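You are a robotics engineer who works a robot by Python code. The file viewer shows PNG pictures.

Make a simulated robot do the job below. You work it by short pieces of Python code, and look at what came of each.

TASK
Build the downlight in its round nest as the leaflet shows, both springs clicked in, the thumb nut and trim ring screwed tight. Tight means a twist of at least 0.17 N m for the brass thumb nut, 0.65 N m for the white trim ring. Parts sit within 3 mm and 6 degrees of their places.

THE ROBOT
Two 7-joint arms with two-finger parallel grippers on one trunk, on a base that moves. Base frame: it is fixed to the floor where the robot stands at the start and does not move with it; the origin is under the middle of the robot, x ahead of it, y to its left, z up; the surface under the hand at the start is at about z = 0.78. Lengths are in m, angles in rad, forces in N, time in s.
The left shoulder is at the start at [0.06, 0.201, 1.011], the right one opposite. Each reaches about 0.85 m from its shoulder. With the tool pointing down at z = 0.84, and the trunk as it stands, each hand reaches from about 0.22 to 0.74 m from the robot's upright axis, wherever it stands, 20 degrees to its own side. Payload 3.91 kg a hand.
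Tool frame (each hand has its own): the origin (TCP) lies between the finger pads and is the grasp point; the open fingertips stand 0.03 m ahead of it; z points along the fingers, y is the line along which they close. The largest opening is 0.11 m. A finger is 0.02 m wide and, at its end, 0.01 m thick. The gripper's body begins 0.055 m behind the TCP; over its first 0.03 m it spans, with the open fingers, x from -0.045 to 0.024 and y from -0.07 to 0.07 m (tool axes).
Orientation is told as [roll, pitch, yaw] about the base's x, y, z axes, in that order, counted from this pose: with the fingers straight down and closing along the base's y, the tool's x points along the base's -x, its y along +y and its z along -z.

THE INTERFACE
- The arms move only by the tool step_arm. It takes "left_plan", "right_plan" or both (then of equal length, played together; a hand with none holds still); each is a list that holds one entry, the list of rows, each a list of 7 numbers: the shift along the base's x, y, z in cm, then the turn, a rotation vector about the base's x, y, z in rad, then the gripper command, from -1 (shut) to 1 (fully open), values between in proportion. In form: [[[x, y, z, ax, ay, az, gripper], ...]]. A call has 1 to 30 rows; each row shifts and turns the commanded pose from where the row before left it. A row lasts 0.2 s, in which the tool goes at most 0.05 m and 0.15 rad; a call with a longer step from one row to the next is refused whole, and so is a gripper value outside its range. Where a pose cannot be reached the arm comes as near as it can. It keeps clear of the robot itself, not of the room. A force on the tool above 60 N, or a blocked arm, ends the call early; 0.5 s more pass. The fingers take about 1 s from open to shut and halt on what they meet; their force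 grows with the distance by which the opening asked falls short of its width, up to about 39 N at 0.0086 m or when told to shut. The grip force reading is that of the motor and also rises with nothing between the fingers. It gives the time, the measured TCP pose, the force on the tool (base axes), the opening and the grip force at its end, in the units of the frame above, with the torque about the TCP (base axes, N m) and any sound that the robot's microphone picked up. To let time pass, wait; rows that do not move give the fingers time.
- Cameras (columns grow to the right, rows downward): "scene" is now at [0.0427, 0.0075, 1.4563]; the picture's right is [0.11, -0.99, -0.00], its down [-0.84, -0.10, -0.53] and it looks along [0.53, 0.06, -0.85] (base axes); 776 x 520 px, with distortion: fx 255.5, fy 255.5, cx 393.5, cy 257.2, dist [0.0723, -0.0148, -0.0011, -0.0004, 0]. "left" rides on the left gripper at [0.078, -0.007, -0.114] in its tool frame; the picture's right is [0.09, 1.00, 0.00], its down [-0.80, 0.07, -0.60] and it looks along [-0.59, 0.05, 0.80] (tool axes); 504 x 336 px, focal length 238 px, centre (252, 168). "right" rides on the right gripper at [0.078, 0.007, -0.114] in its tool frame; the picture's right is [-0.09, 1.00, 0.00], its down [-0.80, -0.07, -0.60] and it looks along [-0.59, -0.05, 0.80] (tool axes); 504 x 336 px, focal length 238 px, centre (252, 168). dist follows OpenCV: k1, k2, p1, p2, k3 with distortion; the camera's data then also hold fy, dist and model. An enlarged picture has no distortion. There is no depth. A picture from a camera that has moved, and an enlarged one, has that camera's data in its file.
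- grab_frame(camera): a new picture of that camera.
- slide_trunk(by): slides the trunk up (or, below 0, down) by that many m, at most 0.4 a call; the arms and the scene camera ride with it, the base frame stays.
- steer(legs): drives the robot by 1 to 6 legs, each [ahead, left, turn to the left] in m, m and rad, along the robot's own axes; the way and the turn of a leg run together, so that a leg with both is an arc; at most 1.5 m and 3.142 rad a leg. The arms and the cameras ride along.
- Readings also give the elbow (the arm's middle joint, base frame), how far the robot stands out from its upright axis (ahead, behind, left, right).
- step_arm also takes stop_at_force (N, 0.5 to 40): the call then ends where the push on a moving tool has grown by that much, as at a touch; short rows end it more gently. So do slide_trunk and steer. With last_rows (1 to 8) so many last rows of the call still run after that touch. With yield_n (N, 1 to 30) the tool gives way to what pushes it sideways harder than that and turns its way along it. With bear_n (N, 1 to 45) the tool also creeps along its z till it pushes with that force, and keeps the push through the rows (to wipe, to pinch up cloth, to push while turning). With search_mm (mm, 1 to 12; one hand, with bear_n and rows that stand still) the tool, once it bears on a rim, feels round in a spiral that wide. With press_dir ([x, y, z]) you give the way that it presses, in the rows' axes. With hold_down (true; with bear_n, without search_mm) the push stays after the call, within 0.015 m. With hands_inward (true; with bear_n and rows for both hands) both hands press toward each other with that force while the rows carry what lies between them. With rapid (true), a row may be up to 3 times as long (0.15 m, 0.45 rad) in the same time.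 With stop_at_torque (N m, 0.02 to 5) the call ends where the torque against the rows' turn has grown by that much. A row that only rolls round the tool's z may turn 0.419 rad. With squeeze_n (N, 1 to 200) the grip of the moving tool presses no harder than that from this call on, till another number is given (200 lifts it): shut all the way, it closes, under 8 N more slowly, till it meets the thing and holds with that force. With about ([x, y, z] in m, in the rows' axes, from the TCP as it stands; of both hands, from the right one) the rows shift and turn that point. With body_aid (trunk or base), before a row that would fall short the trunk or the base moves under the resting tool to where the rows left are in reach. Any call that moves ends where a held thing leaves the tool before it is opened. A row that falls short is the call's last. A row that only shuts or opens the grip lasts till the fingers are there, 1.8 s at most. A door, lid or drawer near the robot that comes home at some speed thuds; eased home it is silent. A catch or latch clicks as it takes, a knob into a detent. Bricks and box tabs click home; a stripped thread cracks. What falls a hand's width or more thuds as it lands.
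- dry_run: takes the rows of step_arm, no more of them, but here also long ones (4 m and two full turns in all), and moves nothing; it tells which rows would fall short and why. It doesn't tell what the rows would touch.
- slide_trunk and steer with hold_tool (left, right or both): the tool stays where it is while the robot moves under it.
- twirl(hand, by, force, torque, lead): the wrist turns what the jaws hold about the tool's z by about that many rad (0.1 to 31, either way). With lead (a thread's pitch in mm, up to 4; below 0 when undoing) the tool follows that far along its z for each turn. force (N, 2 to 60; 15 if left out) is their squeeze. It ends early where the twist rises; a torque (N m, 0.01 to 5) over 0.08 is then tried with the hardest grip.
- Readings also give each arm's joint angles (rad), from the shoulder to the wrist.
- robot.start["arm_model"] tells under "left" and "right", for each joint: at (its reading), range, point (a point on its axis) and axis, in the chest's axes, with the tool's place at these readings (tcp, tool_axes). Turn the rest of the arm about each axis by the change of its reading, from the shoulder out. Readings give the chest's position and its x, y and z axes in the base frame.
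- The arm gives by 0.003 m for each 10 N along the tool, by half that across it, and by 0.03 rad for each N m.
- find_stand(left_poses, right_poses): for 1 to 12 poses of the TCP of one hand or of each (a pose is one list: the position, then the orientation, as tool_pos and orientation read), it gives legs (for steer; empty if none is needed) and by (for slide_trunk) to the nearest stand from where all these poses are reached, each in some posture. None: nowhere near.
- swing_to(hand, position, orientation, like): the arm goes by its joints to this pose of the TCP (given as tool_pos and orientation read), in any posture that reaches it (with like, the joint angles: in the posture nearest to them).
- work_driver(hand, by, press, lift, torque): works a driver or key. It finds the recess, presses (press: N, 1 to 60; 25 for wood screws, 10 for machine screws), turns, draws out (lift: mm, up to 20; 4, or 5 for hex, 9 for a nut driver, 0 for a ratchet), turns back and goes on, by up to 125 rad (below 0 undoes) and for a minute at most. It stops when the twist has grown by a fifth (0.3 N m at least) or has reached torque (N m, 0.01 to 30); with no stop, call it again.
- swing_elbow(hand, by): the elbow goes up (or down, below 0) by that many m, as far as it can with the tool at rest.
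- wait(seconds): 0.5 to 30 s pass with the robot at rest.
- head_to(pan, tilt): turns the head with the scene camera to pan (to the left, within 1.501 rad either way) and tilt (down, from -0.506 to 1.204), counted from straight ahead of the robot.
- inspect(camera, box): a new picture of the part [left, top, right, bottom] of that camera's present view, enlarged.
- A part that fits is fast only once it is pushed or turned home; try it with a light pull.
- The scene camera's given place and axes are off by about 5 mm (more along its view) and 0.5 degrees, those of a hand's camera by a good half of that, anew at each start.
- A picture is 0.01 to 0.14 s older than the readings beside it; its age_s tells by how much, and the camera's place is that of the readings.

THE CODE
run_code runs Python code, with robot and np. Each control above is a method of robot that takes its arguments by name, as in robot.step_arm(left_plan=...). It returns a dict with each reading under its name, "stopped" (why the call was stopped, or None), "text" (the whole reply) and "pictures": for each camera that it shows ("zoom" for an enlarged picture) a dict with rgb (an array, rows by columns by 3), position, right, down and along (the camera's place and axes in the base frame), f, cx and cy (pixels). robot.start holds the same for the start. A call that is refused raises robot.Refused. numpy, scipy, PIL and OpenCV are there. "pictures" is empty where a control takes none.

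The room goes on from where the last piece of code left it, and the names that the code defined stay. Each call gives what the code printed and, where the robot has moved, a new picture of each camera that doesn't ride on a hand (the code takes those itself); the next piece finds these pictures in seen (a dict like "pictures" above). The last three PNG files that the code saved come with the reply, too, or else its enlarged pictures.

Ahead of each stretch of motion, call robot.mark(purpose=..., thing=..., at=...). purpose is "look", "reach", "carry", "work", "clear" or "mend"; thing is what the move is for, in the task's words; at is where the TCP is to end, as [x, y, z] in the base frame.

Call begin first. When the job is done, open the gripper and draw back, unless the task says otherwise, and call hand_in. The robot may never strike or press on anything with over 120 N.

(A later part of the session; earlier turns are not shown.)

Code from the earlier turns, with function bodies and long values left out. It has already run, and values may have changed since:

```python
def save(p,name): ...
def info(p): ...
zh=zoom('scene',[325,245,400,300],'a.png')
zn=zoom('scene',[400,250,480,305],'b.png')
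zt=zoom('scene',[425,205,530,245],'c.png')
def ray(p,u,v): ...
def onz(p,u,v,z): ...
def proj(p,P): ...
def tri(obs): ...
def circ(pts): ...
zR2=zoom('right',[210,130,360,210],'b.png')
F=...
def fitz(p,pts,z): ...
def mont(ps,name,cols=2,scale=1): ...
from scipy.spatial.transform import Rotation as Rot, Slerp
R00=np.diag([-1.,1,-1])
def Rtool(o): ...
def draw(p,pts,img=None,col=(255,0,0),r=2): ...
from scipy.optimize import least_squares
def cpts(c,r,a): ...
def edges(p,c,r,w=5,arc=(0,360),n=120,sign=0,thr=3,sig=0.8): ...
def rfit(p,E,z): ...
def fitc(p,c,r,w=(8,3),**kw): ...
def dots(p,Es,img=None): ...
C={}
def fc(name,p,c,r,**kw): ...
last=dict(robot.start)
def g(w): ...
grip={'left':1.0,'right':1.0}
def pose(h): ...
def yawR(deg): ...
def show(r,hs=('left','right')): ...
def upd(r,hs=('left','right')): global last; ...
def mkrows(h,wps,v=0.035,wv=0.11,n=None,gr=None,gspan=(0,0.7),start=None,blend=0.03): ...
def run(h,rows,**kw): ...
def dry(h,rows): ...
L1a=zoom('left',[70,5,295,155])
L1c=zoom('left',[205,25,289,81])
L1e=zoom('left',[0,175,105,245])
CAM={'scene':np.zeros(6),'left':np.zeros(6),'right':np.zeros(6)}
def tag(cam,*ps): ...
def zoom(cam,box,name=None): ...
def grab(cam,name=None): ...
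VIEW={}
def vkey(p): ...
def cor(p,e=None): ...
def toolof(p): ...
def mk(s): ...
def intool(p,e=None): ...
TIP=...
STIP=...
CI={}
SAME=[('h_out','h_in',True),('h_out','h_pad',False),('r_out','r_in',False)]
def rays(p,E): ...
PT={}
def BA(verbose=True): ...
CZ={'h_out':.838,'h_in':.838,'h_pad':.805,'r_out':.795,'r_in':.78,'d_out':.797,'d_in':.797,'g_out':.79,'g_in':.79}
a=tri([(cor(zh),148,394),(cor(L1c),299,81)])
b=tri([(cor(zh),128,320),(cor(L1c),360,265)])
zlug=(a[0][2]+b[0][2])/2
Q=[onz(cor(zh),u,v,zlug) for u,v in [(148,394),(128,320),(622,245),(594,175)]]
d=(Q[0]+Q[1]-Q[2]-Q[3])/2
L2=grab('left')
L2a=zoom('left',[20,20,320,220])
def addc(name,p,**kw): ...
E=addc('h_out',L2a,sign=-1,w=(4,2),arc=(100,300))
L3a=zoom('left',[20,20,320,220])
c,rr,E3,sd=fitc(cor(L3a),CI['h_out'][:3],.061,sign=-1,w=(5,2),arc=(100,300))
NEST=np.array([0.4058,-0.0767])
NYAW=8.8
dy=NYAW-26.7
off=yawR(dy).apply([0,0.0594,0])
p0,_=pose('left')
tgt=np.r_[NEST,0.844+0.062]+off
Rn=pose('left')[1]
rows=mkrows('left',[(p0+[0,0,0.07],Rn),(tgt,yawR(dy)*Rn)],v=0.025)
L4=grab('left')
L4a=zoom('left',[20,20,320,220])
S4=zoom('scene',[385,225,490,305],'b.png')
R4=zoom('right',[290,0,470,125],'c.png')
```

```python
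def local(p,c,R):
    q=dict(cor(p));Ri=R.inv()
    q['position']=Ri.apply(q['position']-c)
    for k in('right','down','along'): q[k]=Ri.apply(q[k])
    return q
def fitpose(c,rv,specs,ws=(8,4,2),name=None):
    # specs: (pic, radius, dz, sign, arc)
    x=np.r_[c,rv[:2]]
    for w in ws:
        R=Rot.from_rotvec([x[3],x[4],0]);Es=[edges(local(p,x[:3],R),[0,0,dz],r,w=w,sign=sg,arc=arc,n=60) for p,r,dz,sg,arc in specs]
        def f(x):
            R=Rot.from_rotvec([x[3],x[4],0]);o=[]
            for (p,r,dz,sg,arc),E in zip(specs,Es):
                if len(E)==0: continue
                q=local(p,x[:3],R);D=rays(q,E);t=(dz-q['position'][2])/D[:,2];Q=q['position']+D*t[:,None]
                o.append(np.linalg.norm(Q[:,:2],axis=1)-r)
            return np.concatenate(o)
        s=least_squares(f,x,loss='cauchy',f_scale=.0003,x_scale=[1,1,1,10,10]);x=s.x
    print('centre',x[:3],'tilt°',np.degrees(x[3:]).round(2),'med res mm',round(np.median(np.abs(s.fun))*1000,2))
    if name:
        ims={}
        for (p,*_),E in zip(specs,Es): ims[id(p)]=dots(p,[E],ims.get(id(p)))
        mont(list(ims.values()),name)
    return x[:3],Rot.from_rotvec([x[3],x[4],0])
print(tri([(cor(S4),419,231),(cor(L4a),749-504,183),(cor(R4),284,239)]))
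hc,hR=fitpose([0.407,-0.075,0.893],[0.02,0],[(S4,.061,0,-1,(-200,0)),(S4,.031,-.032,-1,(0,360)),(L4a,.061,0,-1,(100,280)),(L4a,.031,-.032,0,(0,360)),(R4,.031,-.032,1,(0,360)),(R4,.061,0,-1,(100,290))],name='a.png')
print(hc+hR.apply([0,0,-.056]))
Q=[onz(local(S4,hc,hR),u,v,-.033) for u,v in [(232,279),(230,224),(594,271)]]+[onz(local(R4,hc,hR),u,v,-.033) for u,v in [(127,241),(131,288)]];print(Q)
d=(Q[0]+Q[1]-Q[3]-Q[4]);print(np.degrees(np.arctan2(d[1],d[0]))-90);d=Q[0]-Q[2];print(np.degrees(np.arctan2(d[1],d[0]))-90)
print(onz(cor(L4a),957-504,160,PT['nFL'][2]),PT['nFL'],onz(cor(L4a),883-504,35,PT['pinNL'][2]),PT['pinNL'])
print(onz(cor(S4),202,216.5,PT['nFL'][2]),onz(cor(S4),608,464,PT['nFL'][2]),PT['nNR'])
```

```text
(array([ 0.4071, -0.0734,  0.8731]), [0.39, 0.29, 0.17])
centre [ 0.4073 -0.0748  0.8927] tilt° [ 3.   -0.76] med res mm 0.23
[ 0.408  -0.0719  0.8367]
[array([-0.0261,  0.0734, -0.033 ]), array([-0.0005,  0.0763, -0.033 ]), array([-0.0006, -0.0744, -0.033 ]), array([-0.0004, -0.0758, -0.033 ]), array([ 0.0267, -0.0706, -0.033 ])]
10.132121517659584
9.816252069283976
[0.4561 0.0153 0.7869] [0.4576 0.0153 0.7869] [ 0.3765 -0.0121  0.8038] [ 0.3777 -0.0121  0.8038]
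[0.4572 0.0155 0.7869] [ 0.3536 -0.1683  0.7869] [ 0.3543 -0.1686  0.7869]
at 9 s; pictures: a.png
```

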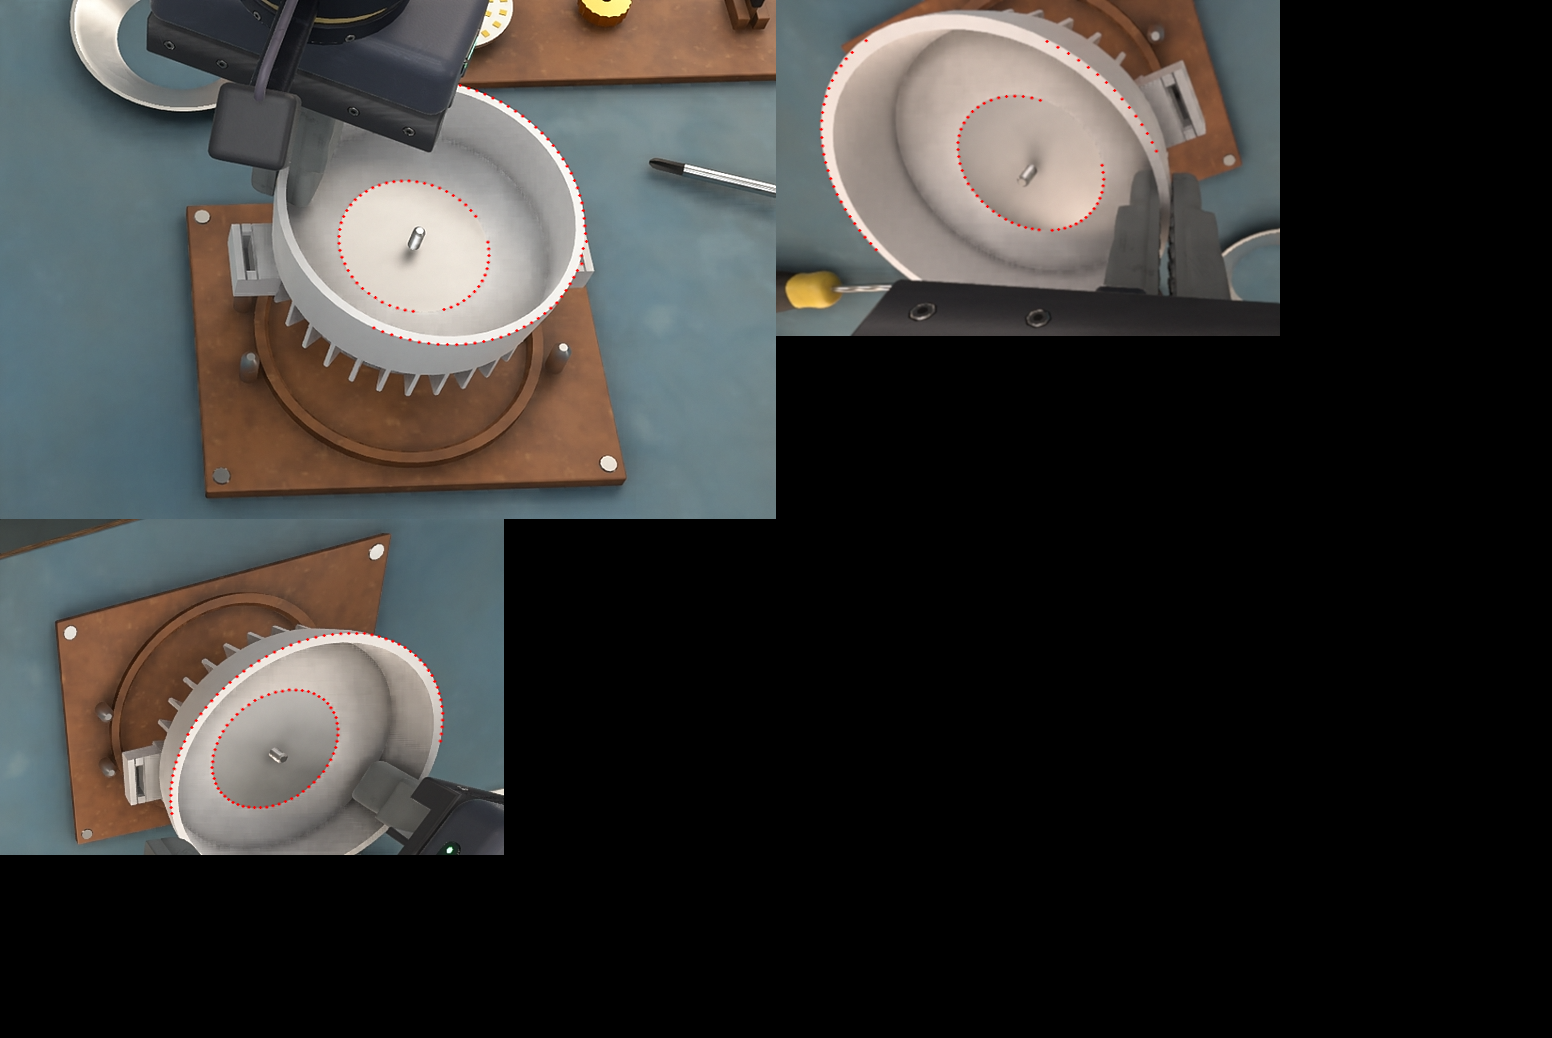

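```python
def carry(h,c,dR,c2):
    p,R=pose(h);return np.array(c2)+dR.apply(p-c),dR*R
dR=yawR(-1.2)*hR.inv()
w=carry('left',hc,dR,[0.4052,-0.0766,0.856]);print(w[0])
r=run('left',mkrows('left',[w],v=0.02))
r=run('left',[[0,0,-0.3,0,0,0,-1]]*4+[[0,0,-0.15,0,0,0,-1]]*4,stop_at_force=5)
S5=zoom('scene',[395,235,485,305]);R5=zoom('right',[290,0,470,125])
hc2,hR2=fitpose([0.4052,-0.0766,0.842],[0,0],[(S5,.061,0,-1,(-200,0)),(S5,.031,-.032,0,(0,360)),(R5,.031,-.032,1,(0,360)),(R5,.061,0,-1,(100,290))],name='a.png')
```

```text
[ 0.4246 -0.0198  0.8634]
t 10.2 stopped: None | [("left joints allow a turn about the tool's z of", [4.014, -3.665])]
  left [ 0.4215 -0.0198  0.8642] rpy° [ -3.27  -0.29 -19.19] F [-1.3, 0.8, -1.0] M [0.0, 0.01, 0.05] w 0.0034 gf 39.2 q [-0.518, 0.794, 0.026, 1.723, -0.363, 0.822, 0.482]
t 12.4 stopped: stopped in row 8 (left hand): the force on the tool changed by as much as was asked; the commanded pose now lies on the row's line, as far along as the tool got | [("left joints allow a turn about the tool's z of", [4.014, -3.665]), ('stopped in row 8 (left hand)', "the force on the tool changed by as much as was asked; the commanded pose now lies on the row's line, as far along as the tool got")]
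  left [ 0.4251 -0.0197  0.8513] rpy° [ -3.32  -0.23 -18.96] F [0.8, -0.2, 0.6] M [0.06, -0.02, 0.02] w 0.0034 gf 38.8 q [-0.513, 0.822, 0.017, 1.73, -0.37, 0.785, 0.485]
centre [ 0.405  -0.0764  0.842 ] tilt° [ 0.09 -0.36] med res mm 0.17
at 12 s; pictures: scene, a.png
```

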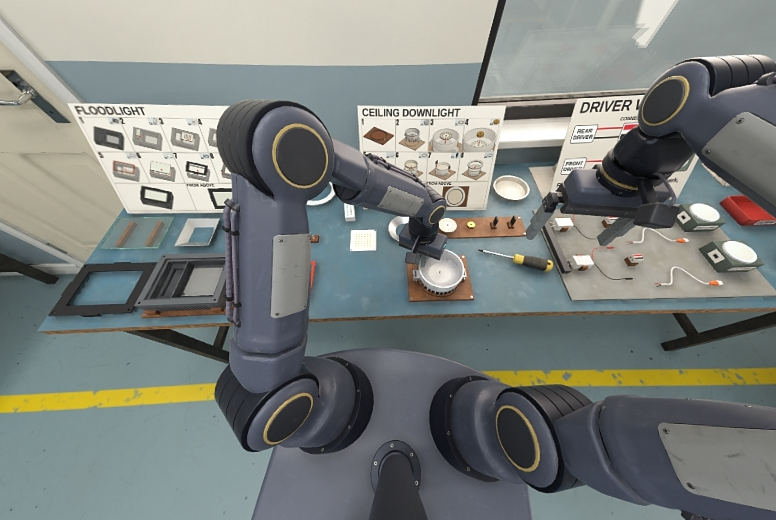

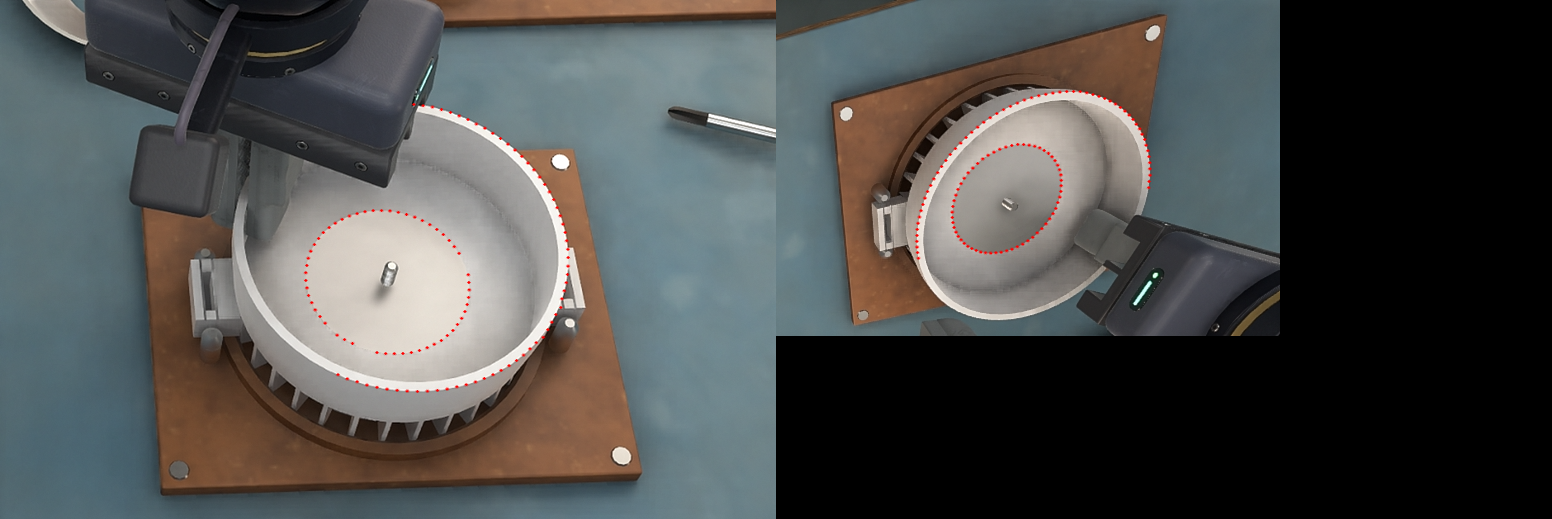

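```python
def newc(name,p,c,r,**kw):
    c,r,E,sd=fitc(cor(p),c,r,**kw);C.setdefault(name,[]).append((p,E));CZ[name]=c[2];print(name,c,round(r,5),len(E),round(sd*1000,3));return E
o=[]
for p,arc in ((zt,(0,360)),(L1e,(0,360)),(zR2,(-160,20))):
    c,rr,E,sd=fitc(cor(p),[0.591,-0.0986,0.7965],0.029,sign=-1,w=(8,3),arc=arc);print(c,rr,sd);o.append(dots(p,[E]))
mont(o,'a.png')
print(tri([(cor(p),u,v) for p,u,v in F['led']]))
print(robot.find_stand(left_poses=[[0.567,0.105,0.81,-0.73,0,0],[0.405,-0.01,0.87,-0.66,0,0]])['text'])
print(robot.find_stand(right_poses=[[0.74,-0.31,0.812,0,0,1.2]])['text'])
print(robot.find_stand(right_poses=[[0.76,-0.37,0.812,0,0,-0.6]])['text'])
print(robot.find_stand(left_poses=[[0.655,0.34,0.815,0,0,-1.1]])['text'])
```

```text
[ 0.5932 -0.0991  0.7965] 0.029134778893000046 4.703030744701583e-05
[ 0.5935 -0.1011  0.7965] 0.029383990765425437 6.584412052925457e-05
[ 0.5928 -0.0979  0.7965] 0.029249094995035235 6.737987268529788e-05
(array([ 0.5911, -0.0989,  0.799 ]), [0.13, 0.14, 0.22, 0.25, 0.17])
legs: []
by: 0.0
legs: [[0.225, 0.0, 0.0]]
by: 0.1
legs: [[0.225, 0.0, 0.0]]
by: 0.1
legs: [[0.15, 0.0, 0.0]]
by: 0.1
at 12 s; pictures: scene, a.png
```

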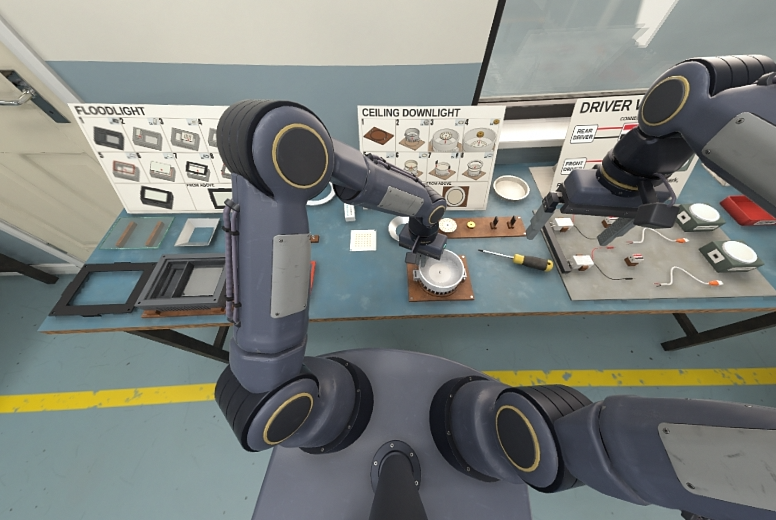

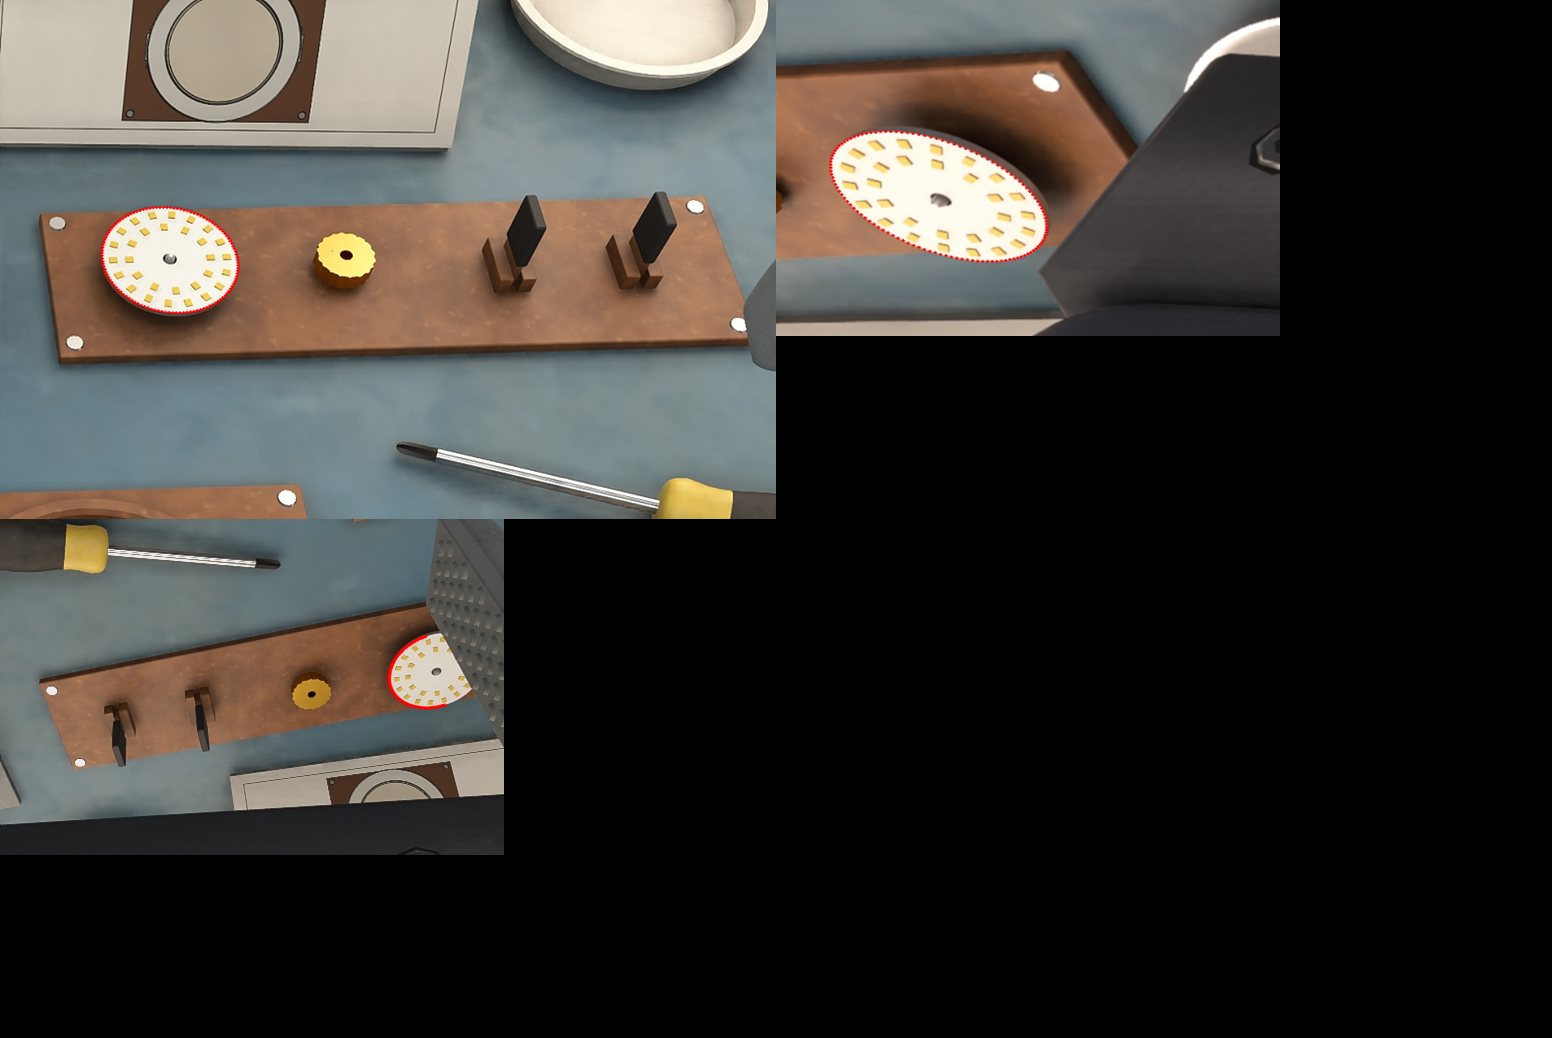

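```python
cmd={'left':(np.array([0.4243,-0.0198,0.8505]),pose('left')[1]),'right':(np.array([0.3611,-0.2618,1.0938]),yawR(0))}
def adv(h,rows):
    p,R=cmd[h]
    for w in rows: p=p+np.array(w[:3])/100;R=Rot.from_rotvec(w[3:6])*R
    cmd[h]=(p,R);grip[h]=rows[-1][6]
def run(h,rows,**kw):
    r=robot.step_arm(**{h+'_plan':[rows]},**kw);adv(h,rows);upd(r,(h,))
    if r['stopped'] or 'bear_n' in kw or 'about' in kw or 'yield_n' in kw: cmd[h]=pose(h)
    print('   cmd',cmd[h][0],cmd[h][1].as_euler('xyz',degrees=True).round(2));return r
def run2(L,R,**kw):
    n=max(len(L),len(R));L=L+[[0]*6+[L[-1][6]]]*(n-len(L));R=R+[[0]*6+[R[-1][6]]]*(n-len(R))
    r=robot.step_arm(left_plan=[L],right_plan=[R],**kw);adv('left',L);adv('right',R);upd(r)
    if r['stopped']:
        for h in cmd: cmd[h]=pose(h)
    for h in cmd: print('   cmd',cmd[h][0],cmd[h][1].as_euler('xyz',degrees=True).round(2))
    return r
def mv(h,wps,**kw): return mkrows(h,wps,start=cmd[h],**kw)
def still(h,n=1,gr=None): return [[0,0,0,0,0,0,grip[h] if gr is None else gr]]*n
def eul(r,p,y): return Rot.from_euler('xyz',[r,p,y],degrees=True)
robot.mark(purpose='clear',thing='housing',at=[0.47,0.17,0.95])
r=run('left',still('left',1,g(0.024)))
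L=mv('left',[(cmd['left'][0]+[0,0,0.075],None),([0.47,0.17,0.95],eul(-20,0,-25))],v=0.03)
Rr=still('right',3)+mv('right',[([0.5911,-0.0988,0.93],yawR(8.8)),([0.5911,-0.0988,0.865],yawR(8.8))],gr=g(0.074),v=0.035)
dry('left',L);dry('right',Rr)
robot.mark(purpose='reach',thing='LED board',at=[0.5911,-0.0988,0.825])
r=run2(L,Rr)
R6=grab('right');R6a=zoom('right',[150,40,360,180]);L6=grab('left');st6=last
mont([R6,R6a,L6],'a.png')
S6=zoom('scene',[415,180,505,245],'b.png')
```

```text
t 13.2 stopped: None | [('left_mean force', [0.11, 0.2, 0.59]), ('right_mean force', [0.05, 0.11, 0.05]), ("left joints allow a turn about the tool's z of", [4.014, -3.665])]
  left [ 0.4219 -0.0211  0.8497] rpy° [ -3.32  -0.17 -18.96] F [0.4, 0.4, -0.1] M [-0.01, 0.0, 0.0] w 0.0246 gf 0.1 q [-0.515, 0.826, 0.017, 1.728, -0.37, 0.787, 0.485]
   cmd [ 0.4243 -0.0198  0.8505] [ -3.32  -0.23 -18.96]
every row is in reach
every row is in reach
t 17.8 stopped: None | [("left joints allow a turn about the tool's z of", [3.491, -4.189]), ("right joints allow a turn about the tool's z of", [3.316, -3.491])]
  left [0.4692 0.1691 0.9517] rpy° [-20.11  -0.17 -25.1 ] F [0.0, 0.0, 0.4] M [0.0, 0.01, -0.03] w 0.0246 gf 0.1 q [0.052, 0.515, 0.126, 1.587, -0.087, 1.189, -0.314]
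  right [ 0.5898 -0.0968  0.8653] rpy° [-0.23 -0.11  8.65] F [0.1, -0.5, -0.6] M [-0.01, -0.04, -0.01] w 0.074 gf 0.0 q [-0.239, 0.967, -0.03, 1.178, -0.36, 1.1, 0.25]
   cmd [0.47 0.17 0.95] [-20.   0. -25.]
   cmd [ 0.5911 -0.0988  0.865 ] [0.  0.  8.8]
at 18 s; pictures: scene, a.png, b.png
```

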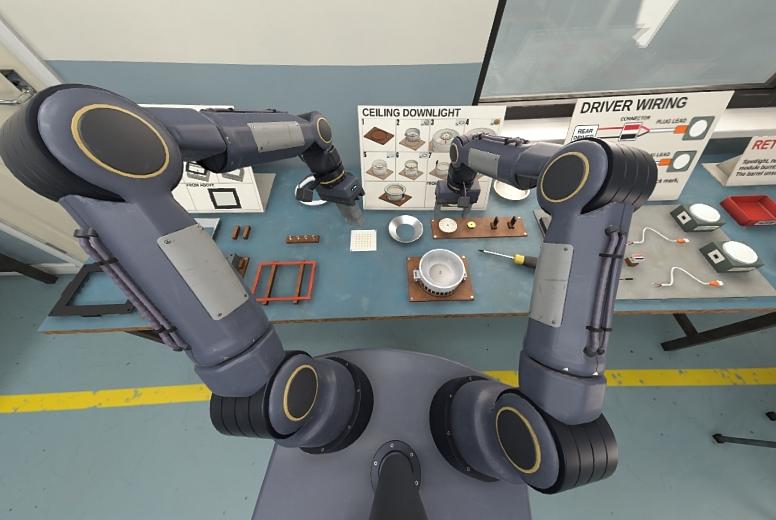

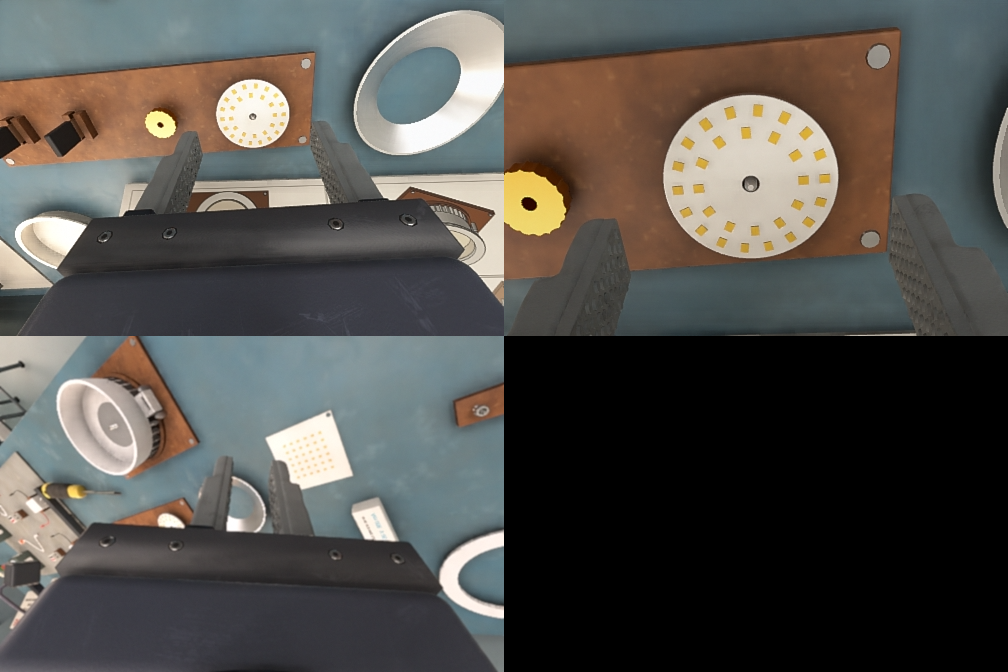

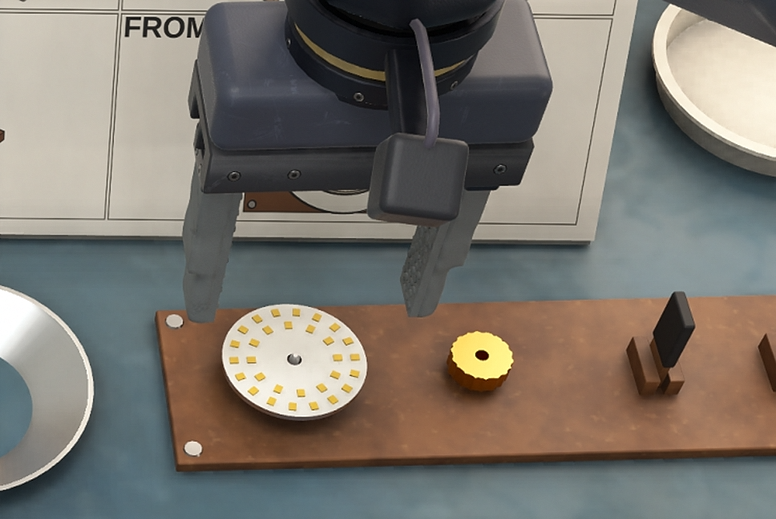

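```python
def zat(cam,P,half,name=None):
    p=cor(grab(cam));u,v=proj(p,P)[0];H,W=p['rgb'].shape[:2];hy=half*H/W
    u=np.clip(u,half,W-half);v=np.clip(v,hy,H-hy)
    return zoom(cam,[u-half,v-hy,u+half,v+hy],name)
def addpt(name,p,r=.0038,w=(8,4,2),sign=-1):
    c,rr,E,sd=fitc(cor(p),PT[name],r,w=w,sign=sign,n=40);u,v=proj(cor(p),c)[0];F[name].append((p,u,v));print(name,(c-PT[name])*1000,round(rr,4),len(E));return E
o=[]
o.append(dots(R6a,[addpt('tNL',R6a),addpt('tFL',R6a),newc('ledc',R6a,[.591,-.0988,.799],.029,sign=-1,w=(5,2))]))
o.append(dots(S6,[addpt('tNL',S6,w=(4,2)),addpt('tFL',S6,w=(4,2)),newc('ledc',S6,[.591,-.0988,.799],.029,sign=-1,w=(4,2))]))
newc('ledc',L1e,[.591,-.0988,.799],.029,sign=-1,w=(4,2))
R6b=zoom('right',[280,0,504,165]);o.append(dots(R6b,[addc('r_out',R6b,sign=-1,w=(8,3)),addc('r_in',R6b,sign=1,w=(8,3))]))
R6c=zoom('right',[0,80,190,206]);o.append(R6c['rgb'])
L6a=zoom('left',[20,0,240,146]);S6a=zoom('scene',[400,243,480,305])
o.append(dots(L6a,[addpt('nFL',L6a,w=(5,2)),addpt('nNL',L6a,w=(5,2)),newc('H_out',L6a,[.405,-.0764,.842],.061,sign=-1,w=(6,2)),newc('H_pad',L6a,[.405,-.0764,.81],.031,sign=1,w=(6,2),arc=(150,360))]))
o.append(dots(S6a,[addpt('nFL',S6a,w=(5,2)),addpt('nNR',S6a,w=(5,2)),addpt('nFR',S6a,w=(5,2)),newc('H_out',S6a,[.405,-.0764,.842],.061,sign=-1,w=(5,2)),newc('H_pad',S6a,[.405,-.0764,.81],.031,sign=0,w=(6,2))]))
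mont(o,'a.png')
SAME.append(('H_out','H_pad',False))
TIP+=[(R6a,.074,-1,1,615-504,218.5),(R6a,.074,-1,-1,630-504,277),(R6a,.074,1,1,892-504,197),(R6a,.074,1,-1,889-504,258)]
F['nut'].append((R6a,529.5-504,204.5))
STIP+=[(S6,st6,'right',1,1,214,320),(S6,st6,'right',-1,1,406,317),(S6,st6,'right',-1,-1,401,280)]
BA()
```

```text
tNL [-2.2415  0.7963  0.    ] 0.0034 40
tFL [-2.586   0.4491  0.    ] 0.0035 40
ledc [ 0.589  -0.0986  0.799 ] 0.02884 120 0.047
tNL [0.2991 0.7334 0.    ] 0.0035 39
tFL [0.0959 0.55   0.    ] 0.0034 40
ledc [ 0.5911 -0.0984  0.799 ] 0.02904 120 0.051
ledc [ 0.5905 -0.098   0.799 ] 0.02909 120 0.064
r_out [0.5654 0.0355 0.7929] 0.05531 101 0.067
r_in [0.5653 0.0356 0.7784] 0.03179 93 0.069
nFL [-2.1904 -1.0404  0.    ] 0.0035 36
nNL [-1.6377 -1.4008  0.    ] 0.0033 34
H_out [ 0.4035 -0.0779  0.842 ] 0.06121 120 0.133
H_pad [ 0.4033 -0.078   0.81  ] 0.03082 119 0.075
nFL [-0.1719  0.3396  0.    ] 0.0034 40
nNR [-0.3415  0.2233  0.    ] 0.0034 40
nFR [0.11   0.2818 0.    ] 0.0035 40
H_out [ 0.4052 -0.0765  0.842 ] 0.06107 118 0.059
H_pad [ 0.4052 -0.0765  0.81  ] 0.03107 99 0.077
scene [-2.6 -0.1  7.4 -4.2 -4.5 -3.7] +- [1.3 1.2 1.  1.7 1.8 1.5]
left [ 0.5 -0.1 -1.5  1.3 -0.5  2.1] +- [0.3 0.4 0.8 1.6 1.5 1.3]
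right [-1.7 -3.8  1.4 -2.4 -1.  -1.1] +- [0.3 0.4 0.8 2.  1.8 1.4]
tip [0.0096 0.0299 0.0007]
nFL [0.4566 0.0154 0.7876] [0.6 0.4 0.9]
nFR [ 0.4815 -0.1486  0.7876] [0.7 0.5 0.9]
nNL [ 0.328  -0.0045  0.7876] [0.5 0.4 0.9]
nNR [ 0.3534 -0.1684  0.7876] [0.7 0.5 0.9]
tFL [ 0.6166 -0.0511  0.7852] [0.8 0.4 1. ]
tNL [ 0.5511 -0.0611  0.7853] [0.7 0.4 1. ]
tFR [ 0.6599 -0.3337  0.7852] [1.1 0.8 1. ]
tNR [ 0.5943 -0.3433  0.7852] [1.  0.7 1. ]
nut [ 0.6044 -0.1749  0.7957] [0.9 0.5 1.2]
led [ 0.5901 -0.0986  0.7996] [0.8 0.4 1. ]
pinFL [ 0.4114 -0.0066  0.8046] [0.6 0.4 0.9]
pinNL [ 0.3769 -0.0121  0.8045] [0.6 0.4 0.9]
pinFR [ 0.4322 -0.1416  0.8045] [0.8 0.5 0.9]
pinNR [ 0.3979 -0.1469  0.8045] [0.7 0.5 0.9]
sq1 [0.4698 0.1975 0.7806] [0.9 0.5 1.5]
rf1 [0.4096 0.2901 0.7941] [0.9 0.9 1.8]
rf2 [0.3823 0.4442 0.8003] [1.5 2.5 3. ]
h_out [0.377  0.1443 0.835  0.0609] [0.5 0.4 0.9 0.1]
h_in [0.377  0.1443 0.835  0.0574] [0.6 0.4 0.9 0.1]
h_pad [0.377  0.1443 0.803  0.031 ] [0.6 0.4 1.  0.1]
r_out [0.5664 0.036  0.7934 0.0555] [0.7 0.4 1.  0.1]
r_in [0.5664 0.036  0.7789 0.0319] [0.7 0.4 1.  0.1]
ledc [ 0.5904 -0.0987  0.7988  0.0291] [0.8 0.4 1.  0.1]
H_out [ 0.4043 -0.0766  0.8426  0.061 ] [0.6 0.4 0.9 0.1]
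H_pad [ 0.4043 -0.0766  0.8104  0.031 ] [0.6 0.4 1.  0.1]
  big ('stip', 629, 160) 2.7
  big tp 2.5
at 18 s; pictures: a.png
```

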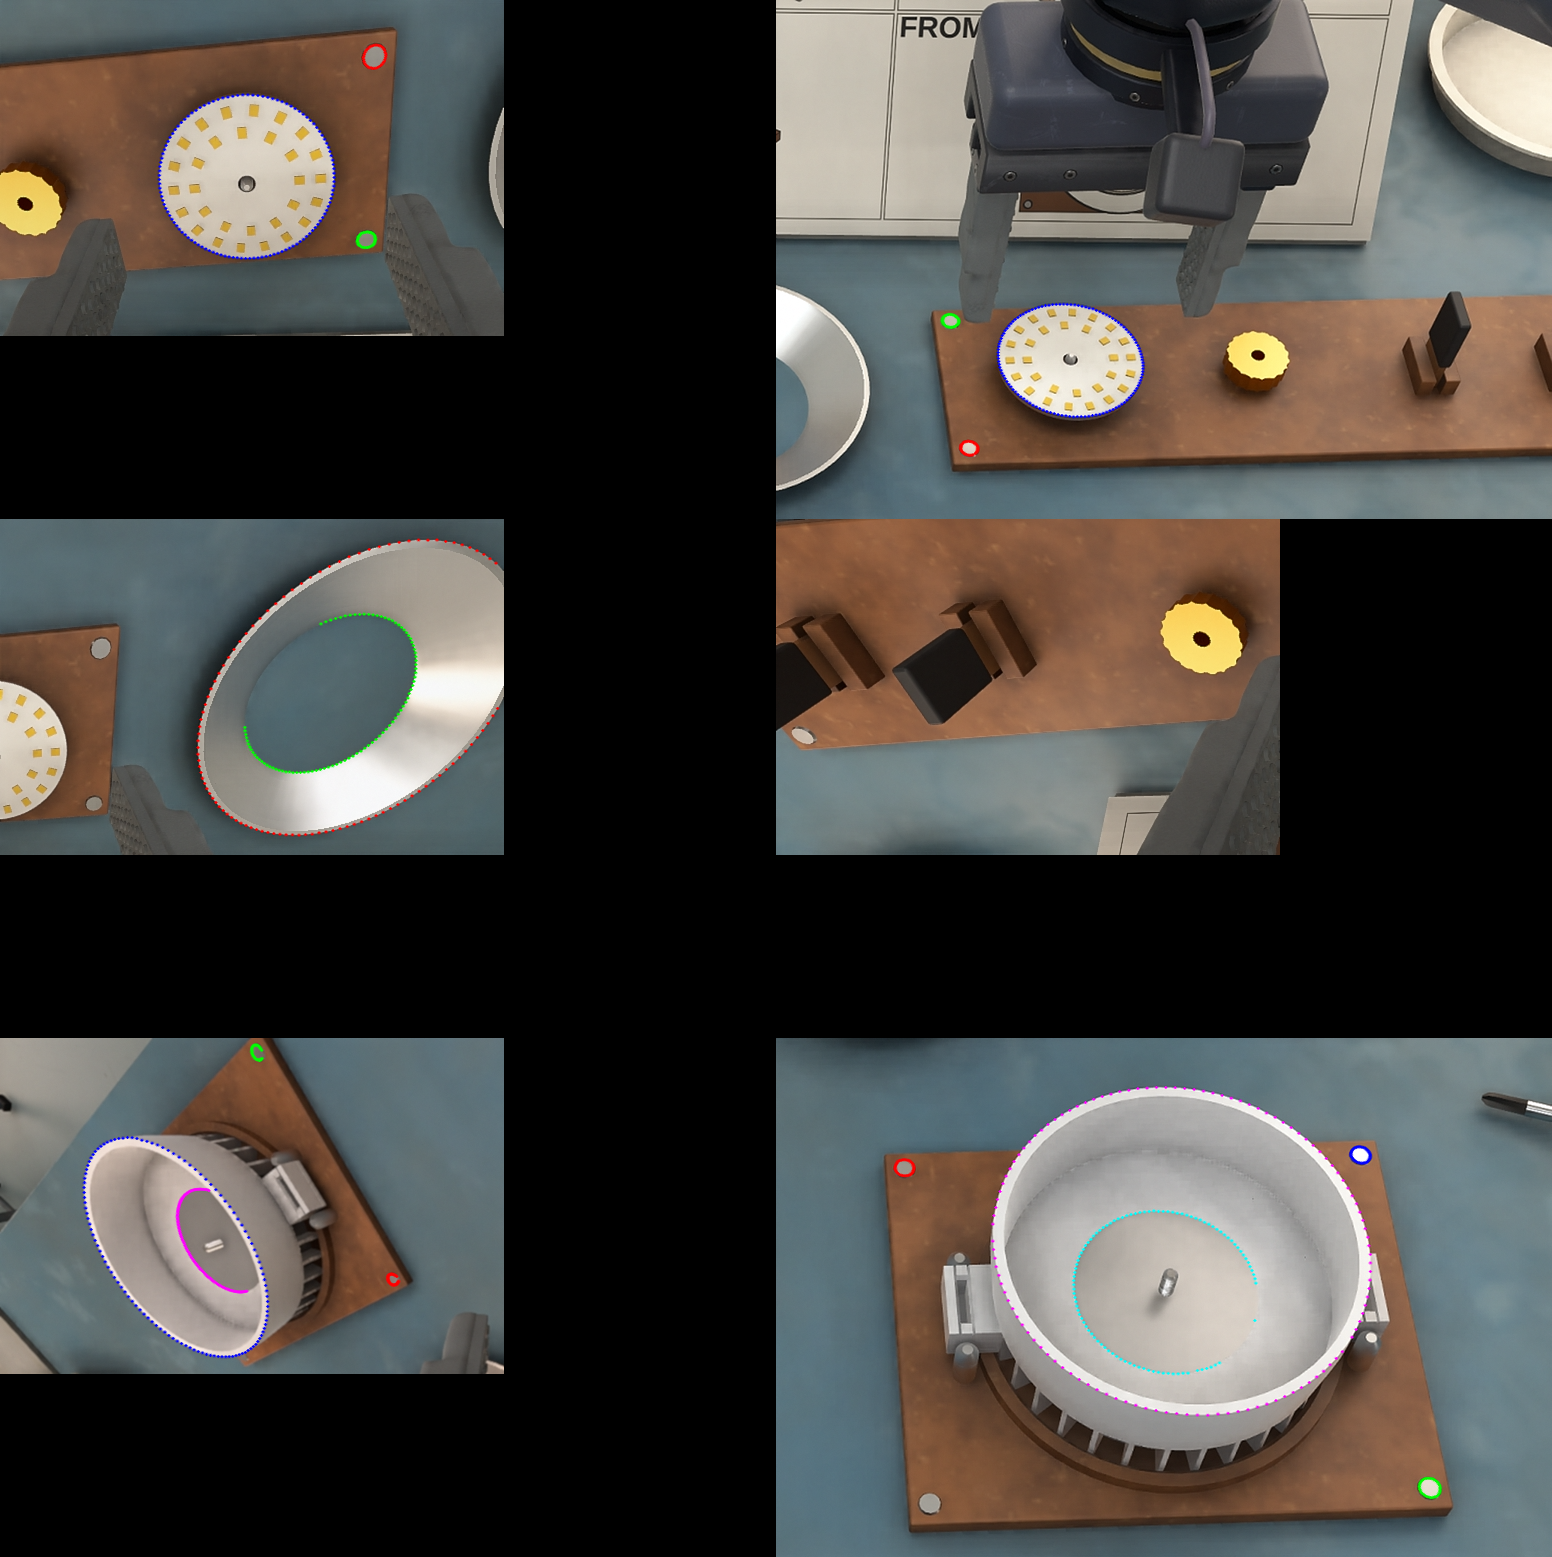

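```python
def toolw(p):
    a=cor(p);b=intool(p);Ma=np.c_[a['right'],a['down'],a['along']];Mb=np.c_[b['right'],b['down'],b['along']]
    Rm=Ma@Mb.T;return a['position']-Rm@b['position'],Rot.from_matrix(Rm@R00)
def locate(p,specs,ws=(8,4,2),name=None):
    # fixes this view's pose from known circles: (centre, radius, sign, arc)
    k=vkey(p);x=VIEW.get(k,np.zeros(6)).copy()
    for w in ws:
        q=cor(p,CAM[p['cam']]+x);Es=[edges(q,c,r,w=w,sign=sg,arc=arc,n=60 if r>.01 else 20) for c,r,sg,arc in specs]
        def f(x):
            q=cor(p,CAM[p['cam']]+x);o=[x/np.array([.001]*3+[.0012]*3)]
            for (c,r,sg,arc),E in zip(specs,Es):
                if len(E)==0: continue
                D=rays(q,E);t=(c[2]-q['position'][2])/D[:,2];Q=q['position']+D*t[:,None]
                e=(np.linalg.norm(Q[:,:2]-c[:2],axis=1)-r)/.0004;o.append(np.sign(e)*np.sqrt(np.log1p(e*e)))
            return np.concatenate(o)
        s=least_squares(f,x,x_scale=.001);x=s.x
    VIEW[k]=x;print('view fix mm/mrad',(x*1000).round(1),'res',round(np.median(np.abs(s.fun[6:]))*.4,2))
    return dots(p,Es)
def pt(p):
    t,R=toolw(p);print('tool by camera',t,R.as_euler('xyz',degrees=True).round(2));return t,R
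t,R=pt(R6a)
cmd['right']=(t,R)
LED=CI['ledc'][:3]
r=run('right',mv('right',[(LED+[0,0,0.03-0.0045],yawR(8.8))],v=0.015))
R7=zoom('right',[150,70,360,210])
im=locate(R7,[(LED,CI['ledc'][3],-1,(110,260)),(LED,CI['ledc'][3],-1,(-40,50)),(PT['tNL'],.0035,-1,(0,360))]);t,R=pt(R7)
print('tip',t+R.apply([0,0,-.03])-LED)
S7=zoom('scene',[420,200,480,240])
mont([im,S7],'a.png')
```

```text
tool by camera [ 0.5899 -0.0971  0.8657] [-0.17 -0.06  8.58]
t 19.2 stopped: None | [("right joints allow a turn about the tool's z of", [3.491, -3.491])]
  right [ 0.5894 -0.1013  0.8234] rpy° [0.06 0.17 9.17] F [-0.2, 0.1, 0.0] M [0.01, -0.01, 0.0] w 0.074 gf 0.1 q [-0.209, 1.03, -0.038, 1.194, -0.367, 1.016, 0.241]
   cmd [ 0.5904 -0.0987  0.8243] [0.  0.  8.8]
view fix mm/mrad [ 0.5  1.7  0.1 -0.8  0.1  0. ] res 0.05
tool by camera [ 0.5899 -0.1007  0.8239] [0.09 0.08 8.95]
tip [-0.0005 -0.002  -0.0048]
at 19 s; pictures: scene, a.png
```

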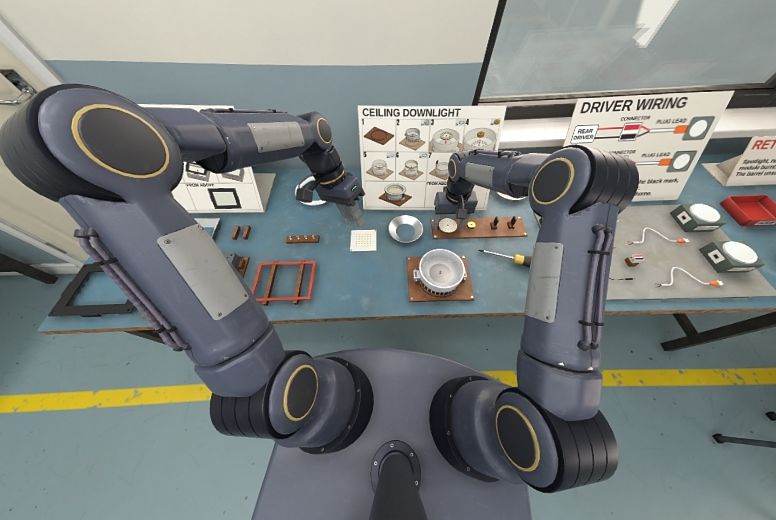

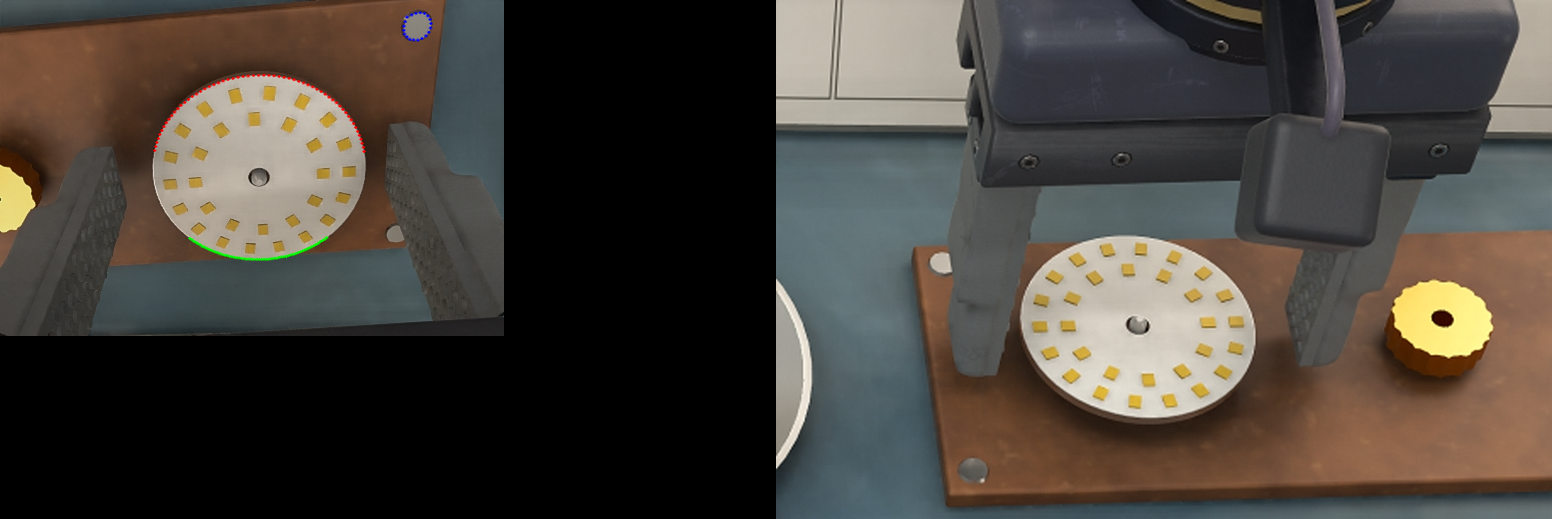

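```python
r=run('right',[[0.03,0.15,0,0,0,0,g(0.066)]]+still('right',1,-1),squeeze_n=20)
R8=zoom('right',[150,70,360,210])
im=locate(R8,[(LED,CI['ledc'][3],-1,(120,240)),(LED,CI['ledc'][3],-1,(-40,50)),(PT['tNL'],.0035,-1,(0,360))]);t,R=pt(R8)
print('tip',t+R.apply([0,0,-.03])-LED)
mont([im],'a.png',cols=1,scale=1.5)
```

```text
t 20.7 stopped: None | [("right joints allow a turn about the tool's z of", [3.316, -3.491])]
  right [ 0.5905 -0.0972  0.8242] rpy° [0.06 0.34 9.05] F [1.1, -0.8, 1.6] M [-0.04, -0.01, -0.01] w 0.0554 gf 18.9 q [-0.215, 1.037, -0.038, 1.183, -0.367, 1.026, 0.244]
   cmd [ 0.5907 -0.0972  0.8243] [0.  0.  8.8]
view fix mm/mrad [ 0.1  0.6 -1.   0.1  0.   0.8] res 0.06
tool by camera [ 0.5903 -0.0986  0.8245] [-0.02  0.21  8.96]
tip [-0.0002  0.0001 -0.0043]
at 21 s; pictures: scene, a.png
```

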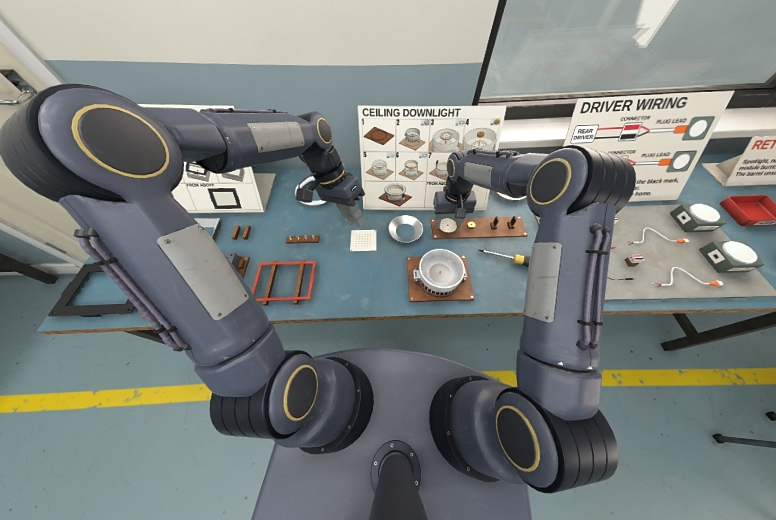

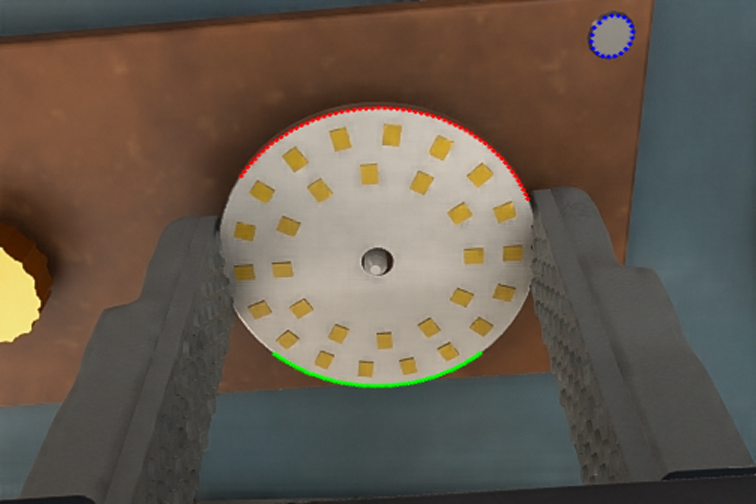

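```python
HC=CI['H_out'][:3].copy();FLOOR=CI['H_pad'][2]
robot.mark(purpose='carry',thing='LED board',at=[HC[0],HC[1],0.8405])
cmd['right']=(np.array([0.5903,-0.0986,0.8243]),cmd['right'][1])
rows=mv('right',[([0.5903,-0.0986,0.905],None),([HC[0],HC[1],0.905],None),([HC[0],HC[1],0.858],None)],v=0.025,blend=0.025)
dry('right',rows)
r=run('right',rows)
R9=zoom('right',[110,10,400,203]);R9a=zoom('right',[200,105,320,185]);S9=zoom('scene',[400,243,480,305]);L9=zoom('left',[50,35,190,128])
im=locate(R9,[(HC,.061,-1,(125,245)),(HC,.0574,1,(125,245))],ws=(5,3,2));t,R=pt(R9)
mont([im,R9a,S9,L9],'a.png')
```

```text
every row is in reach
t 24.0 stopped: None | [("right joints allow a turn about the tool's z of", [3.665, -4.014])]
  right [ 0.4045 -0.0759  0.8583] rpy° [-0.06  0.4   9.11] F [0.1, 0.1, 1.4] M [-0.04, -0.01, -0.01] w 0.0554 gf 18.4 q [-0.433, 0.644, -0.073, 1.932, -0.419, 0.747, 0.55]
   cmd [ 0.4043 -0.0766  0.858 ] [0.  0.  8.8]
view fix mm/mrad [ 0.1 -0.1 -0.5  0.   0.  -0. ] res 0.05
tool by camera [ 0.4052 -0.0763  0.8575] [0.07 0.32 9.02]
at 24 s; pictures: scene, a.png
```

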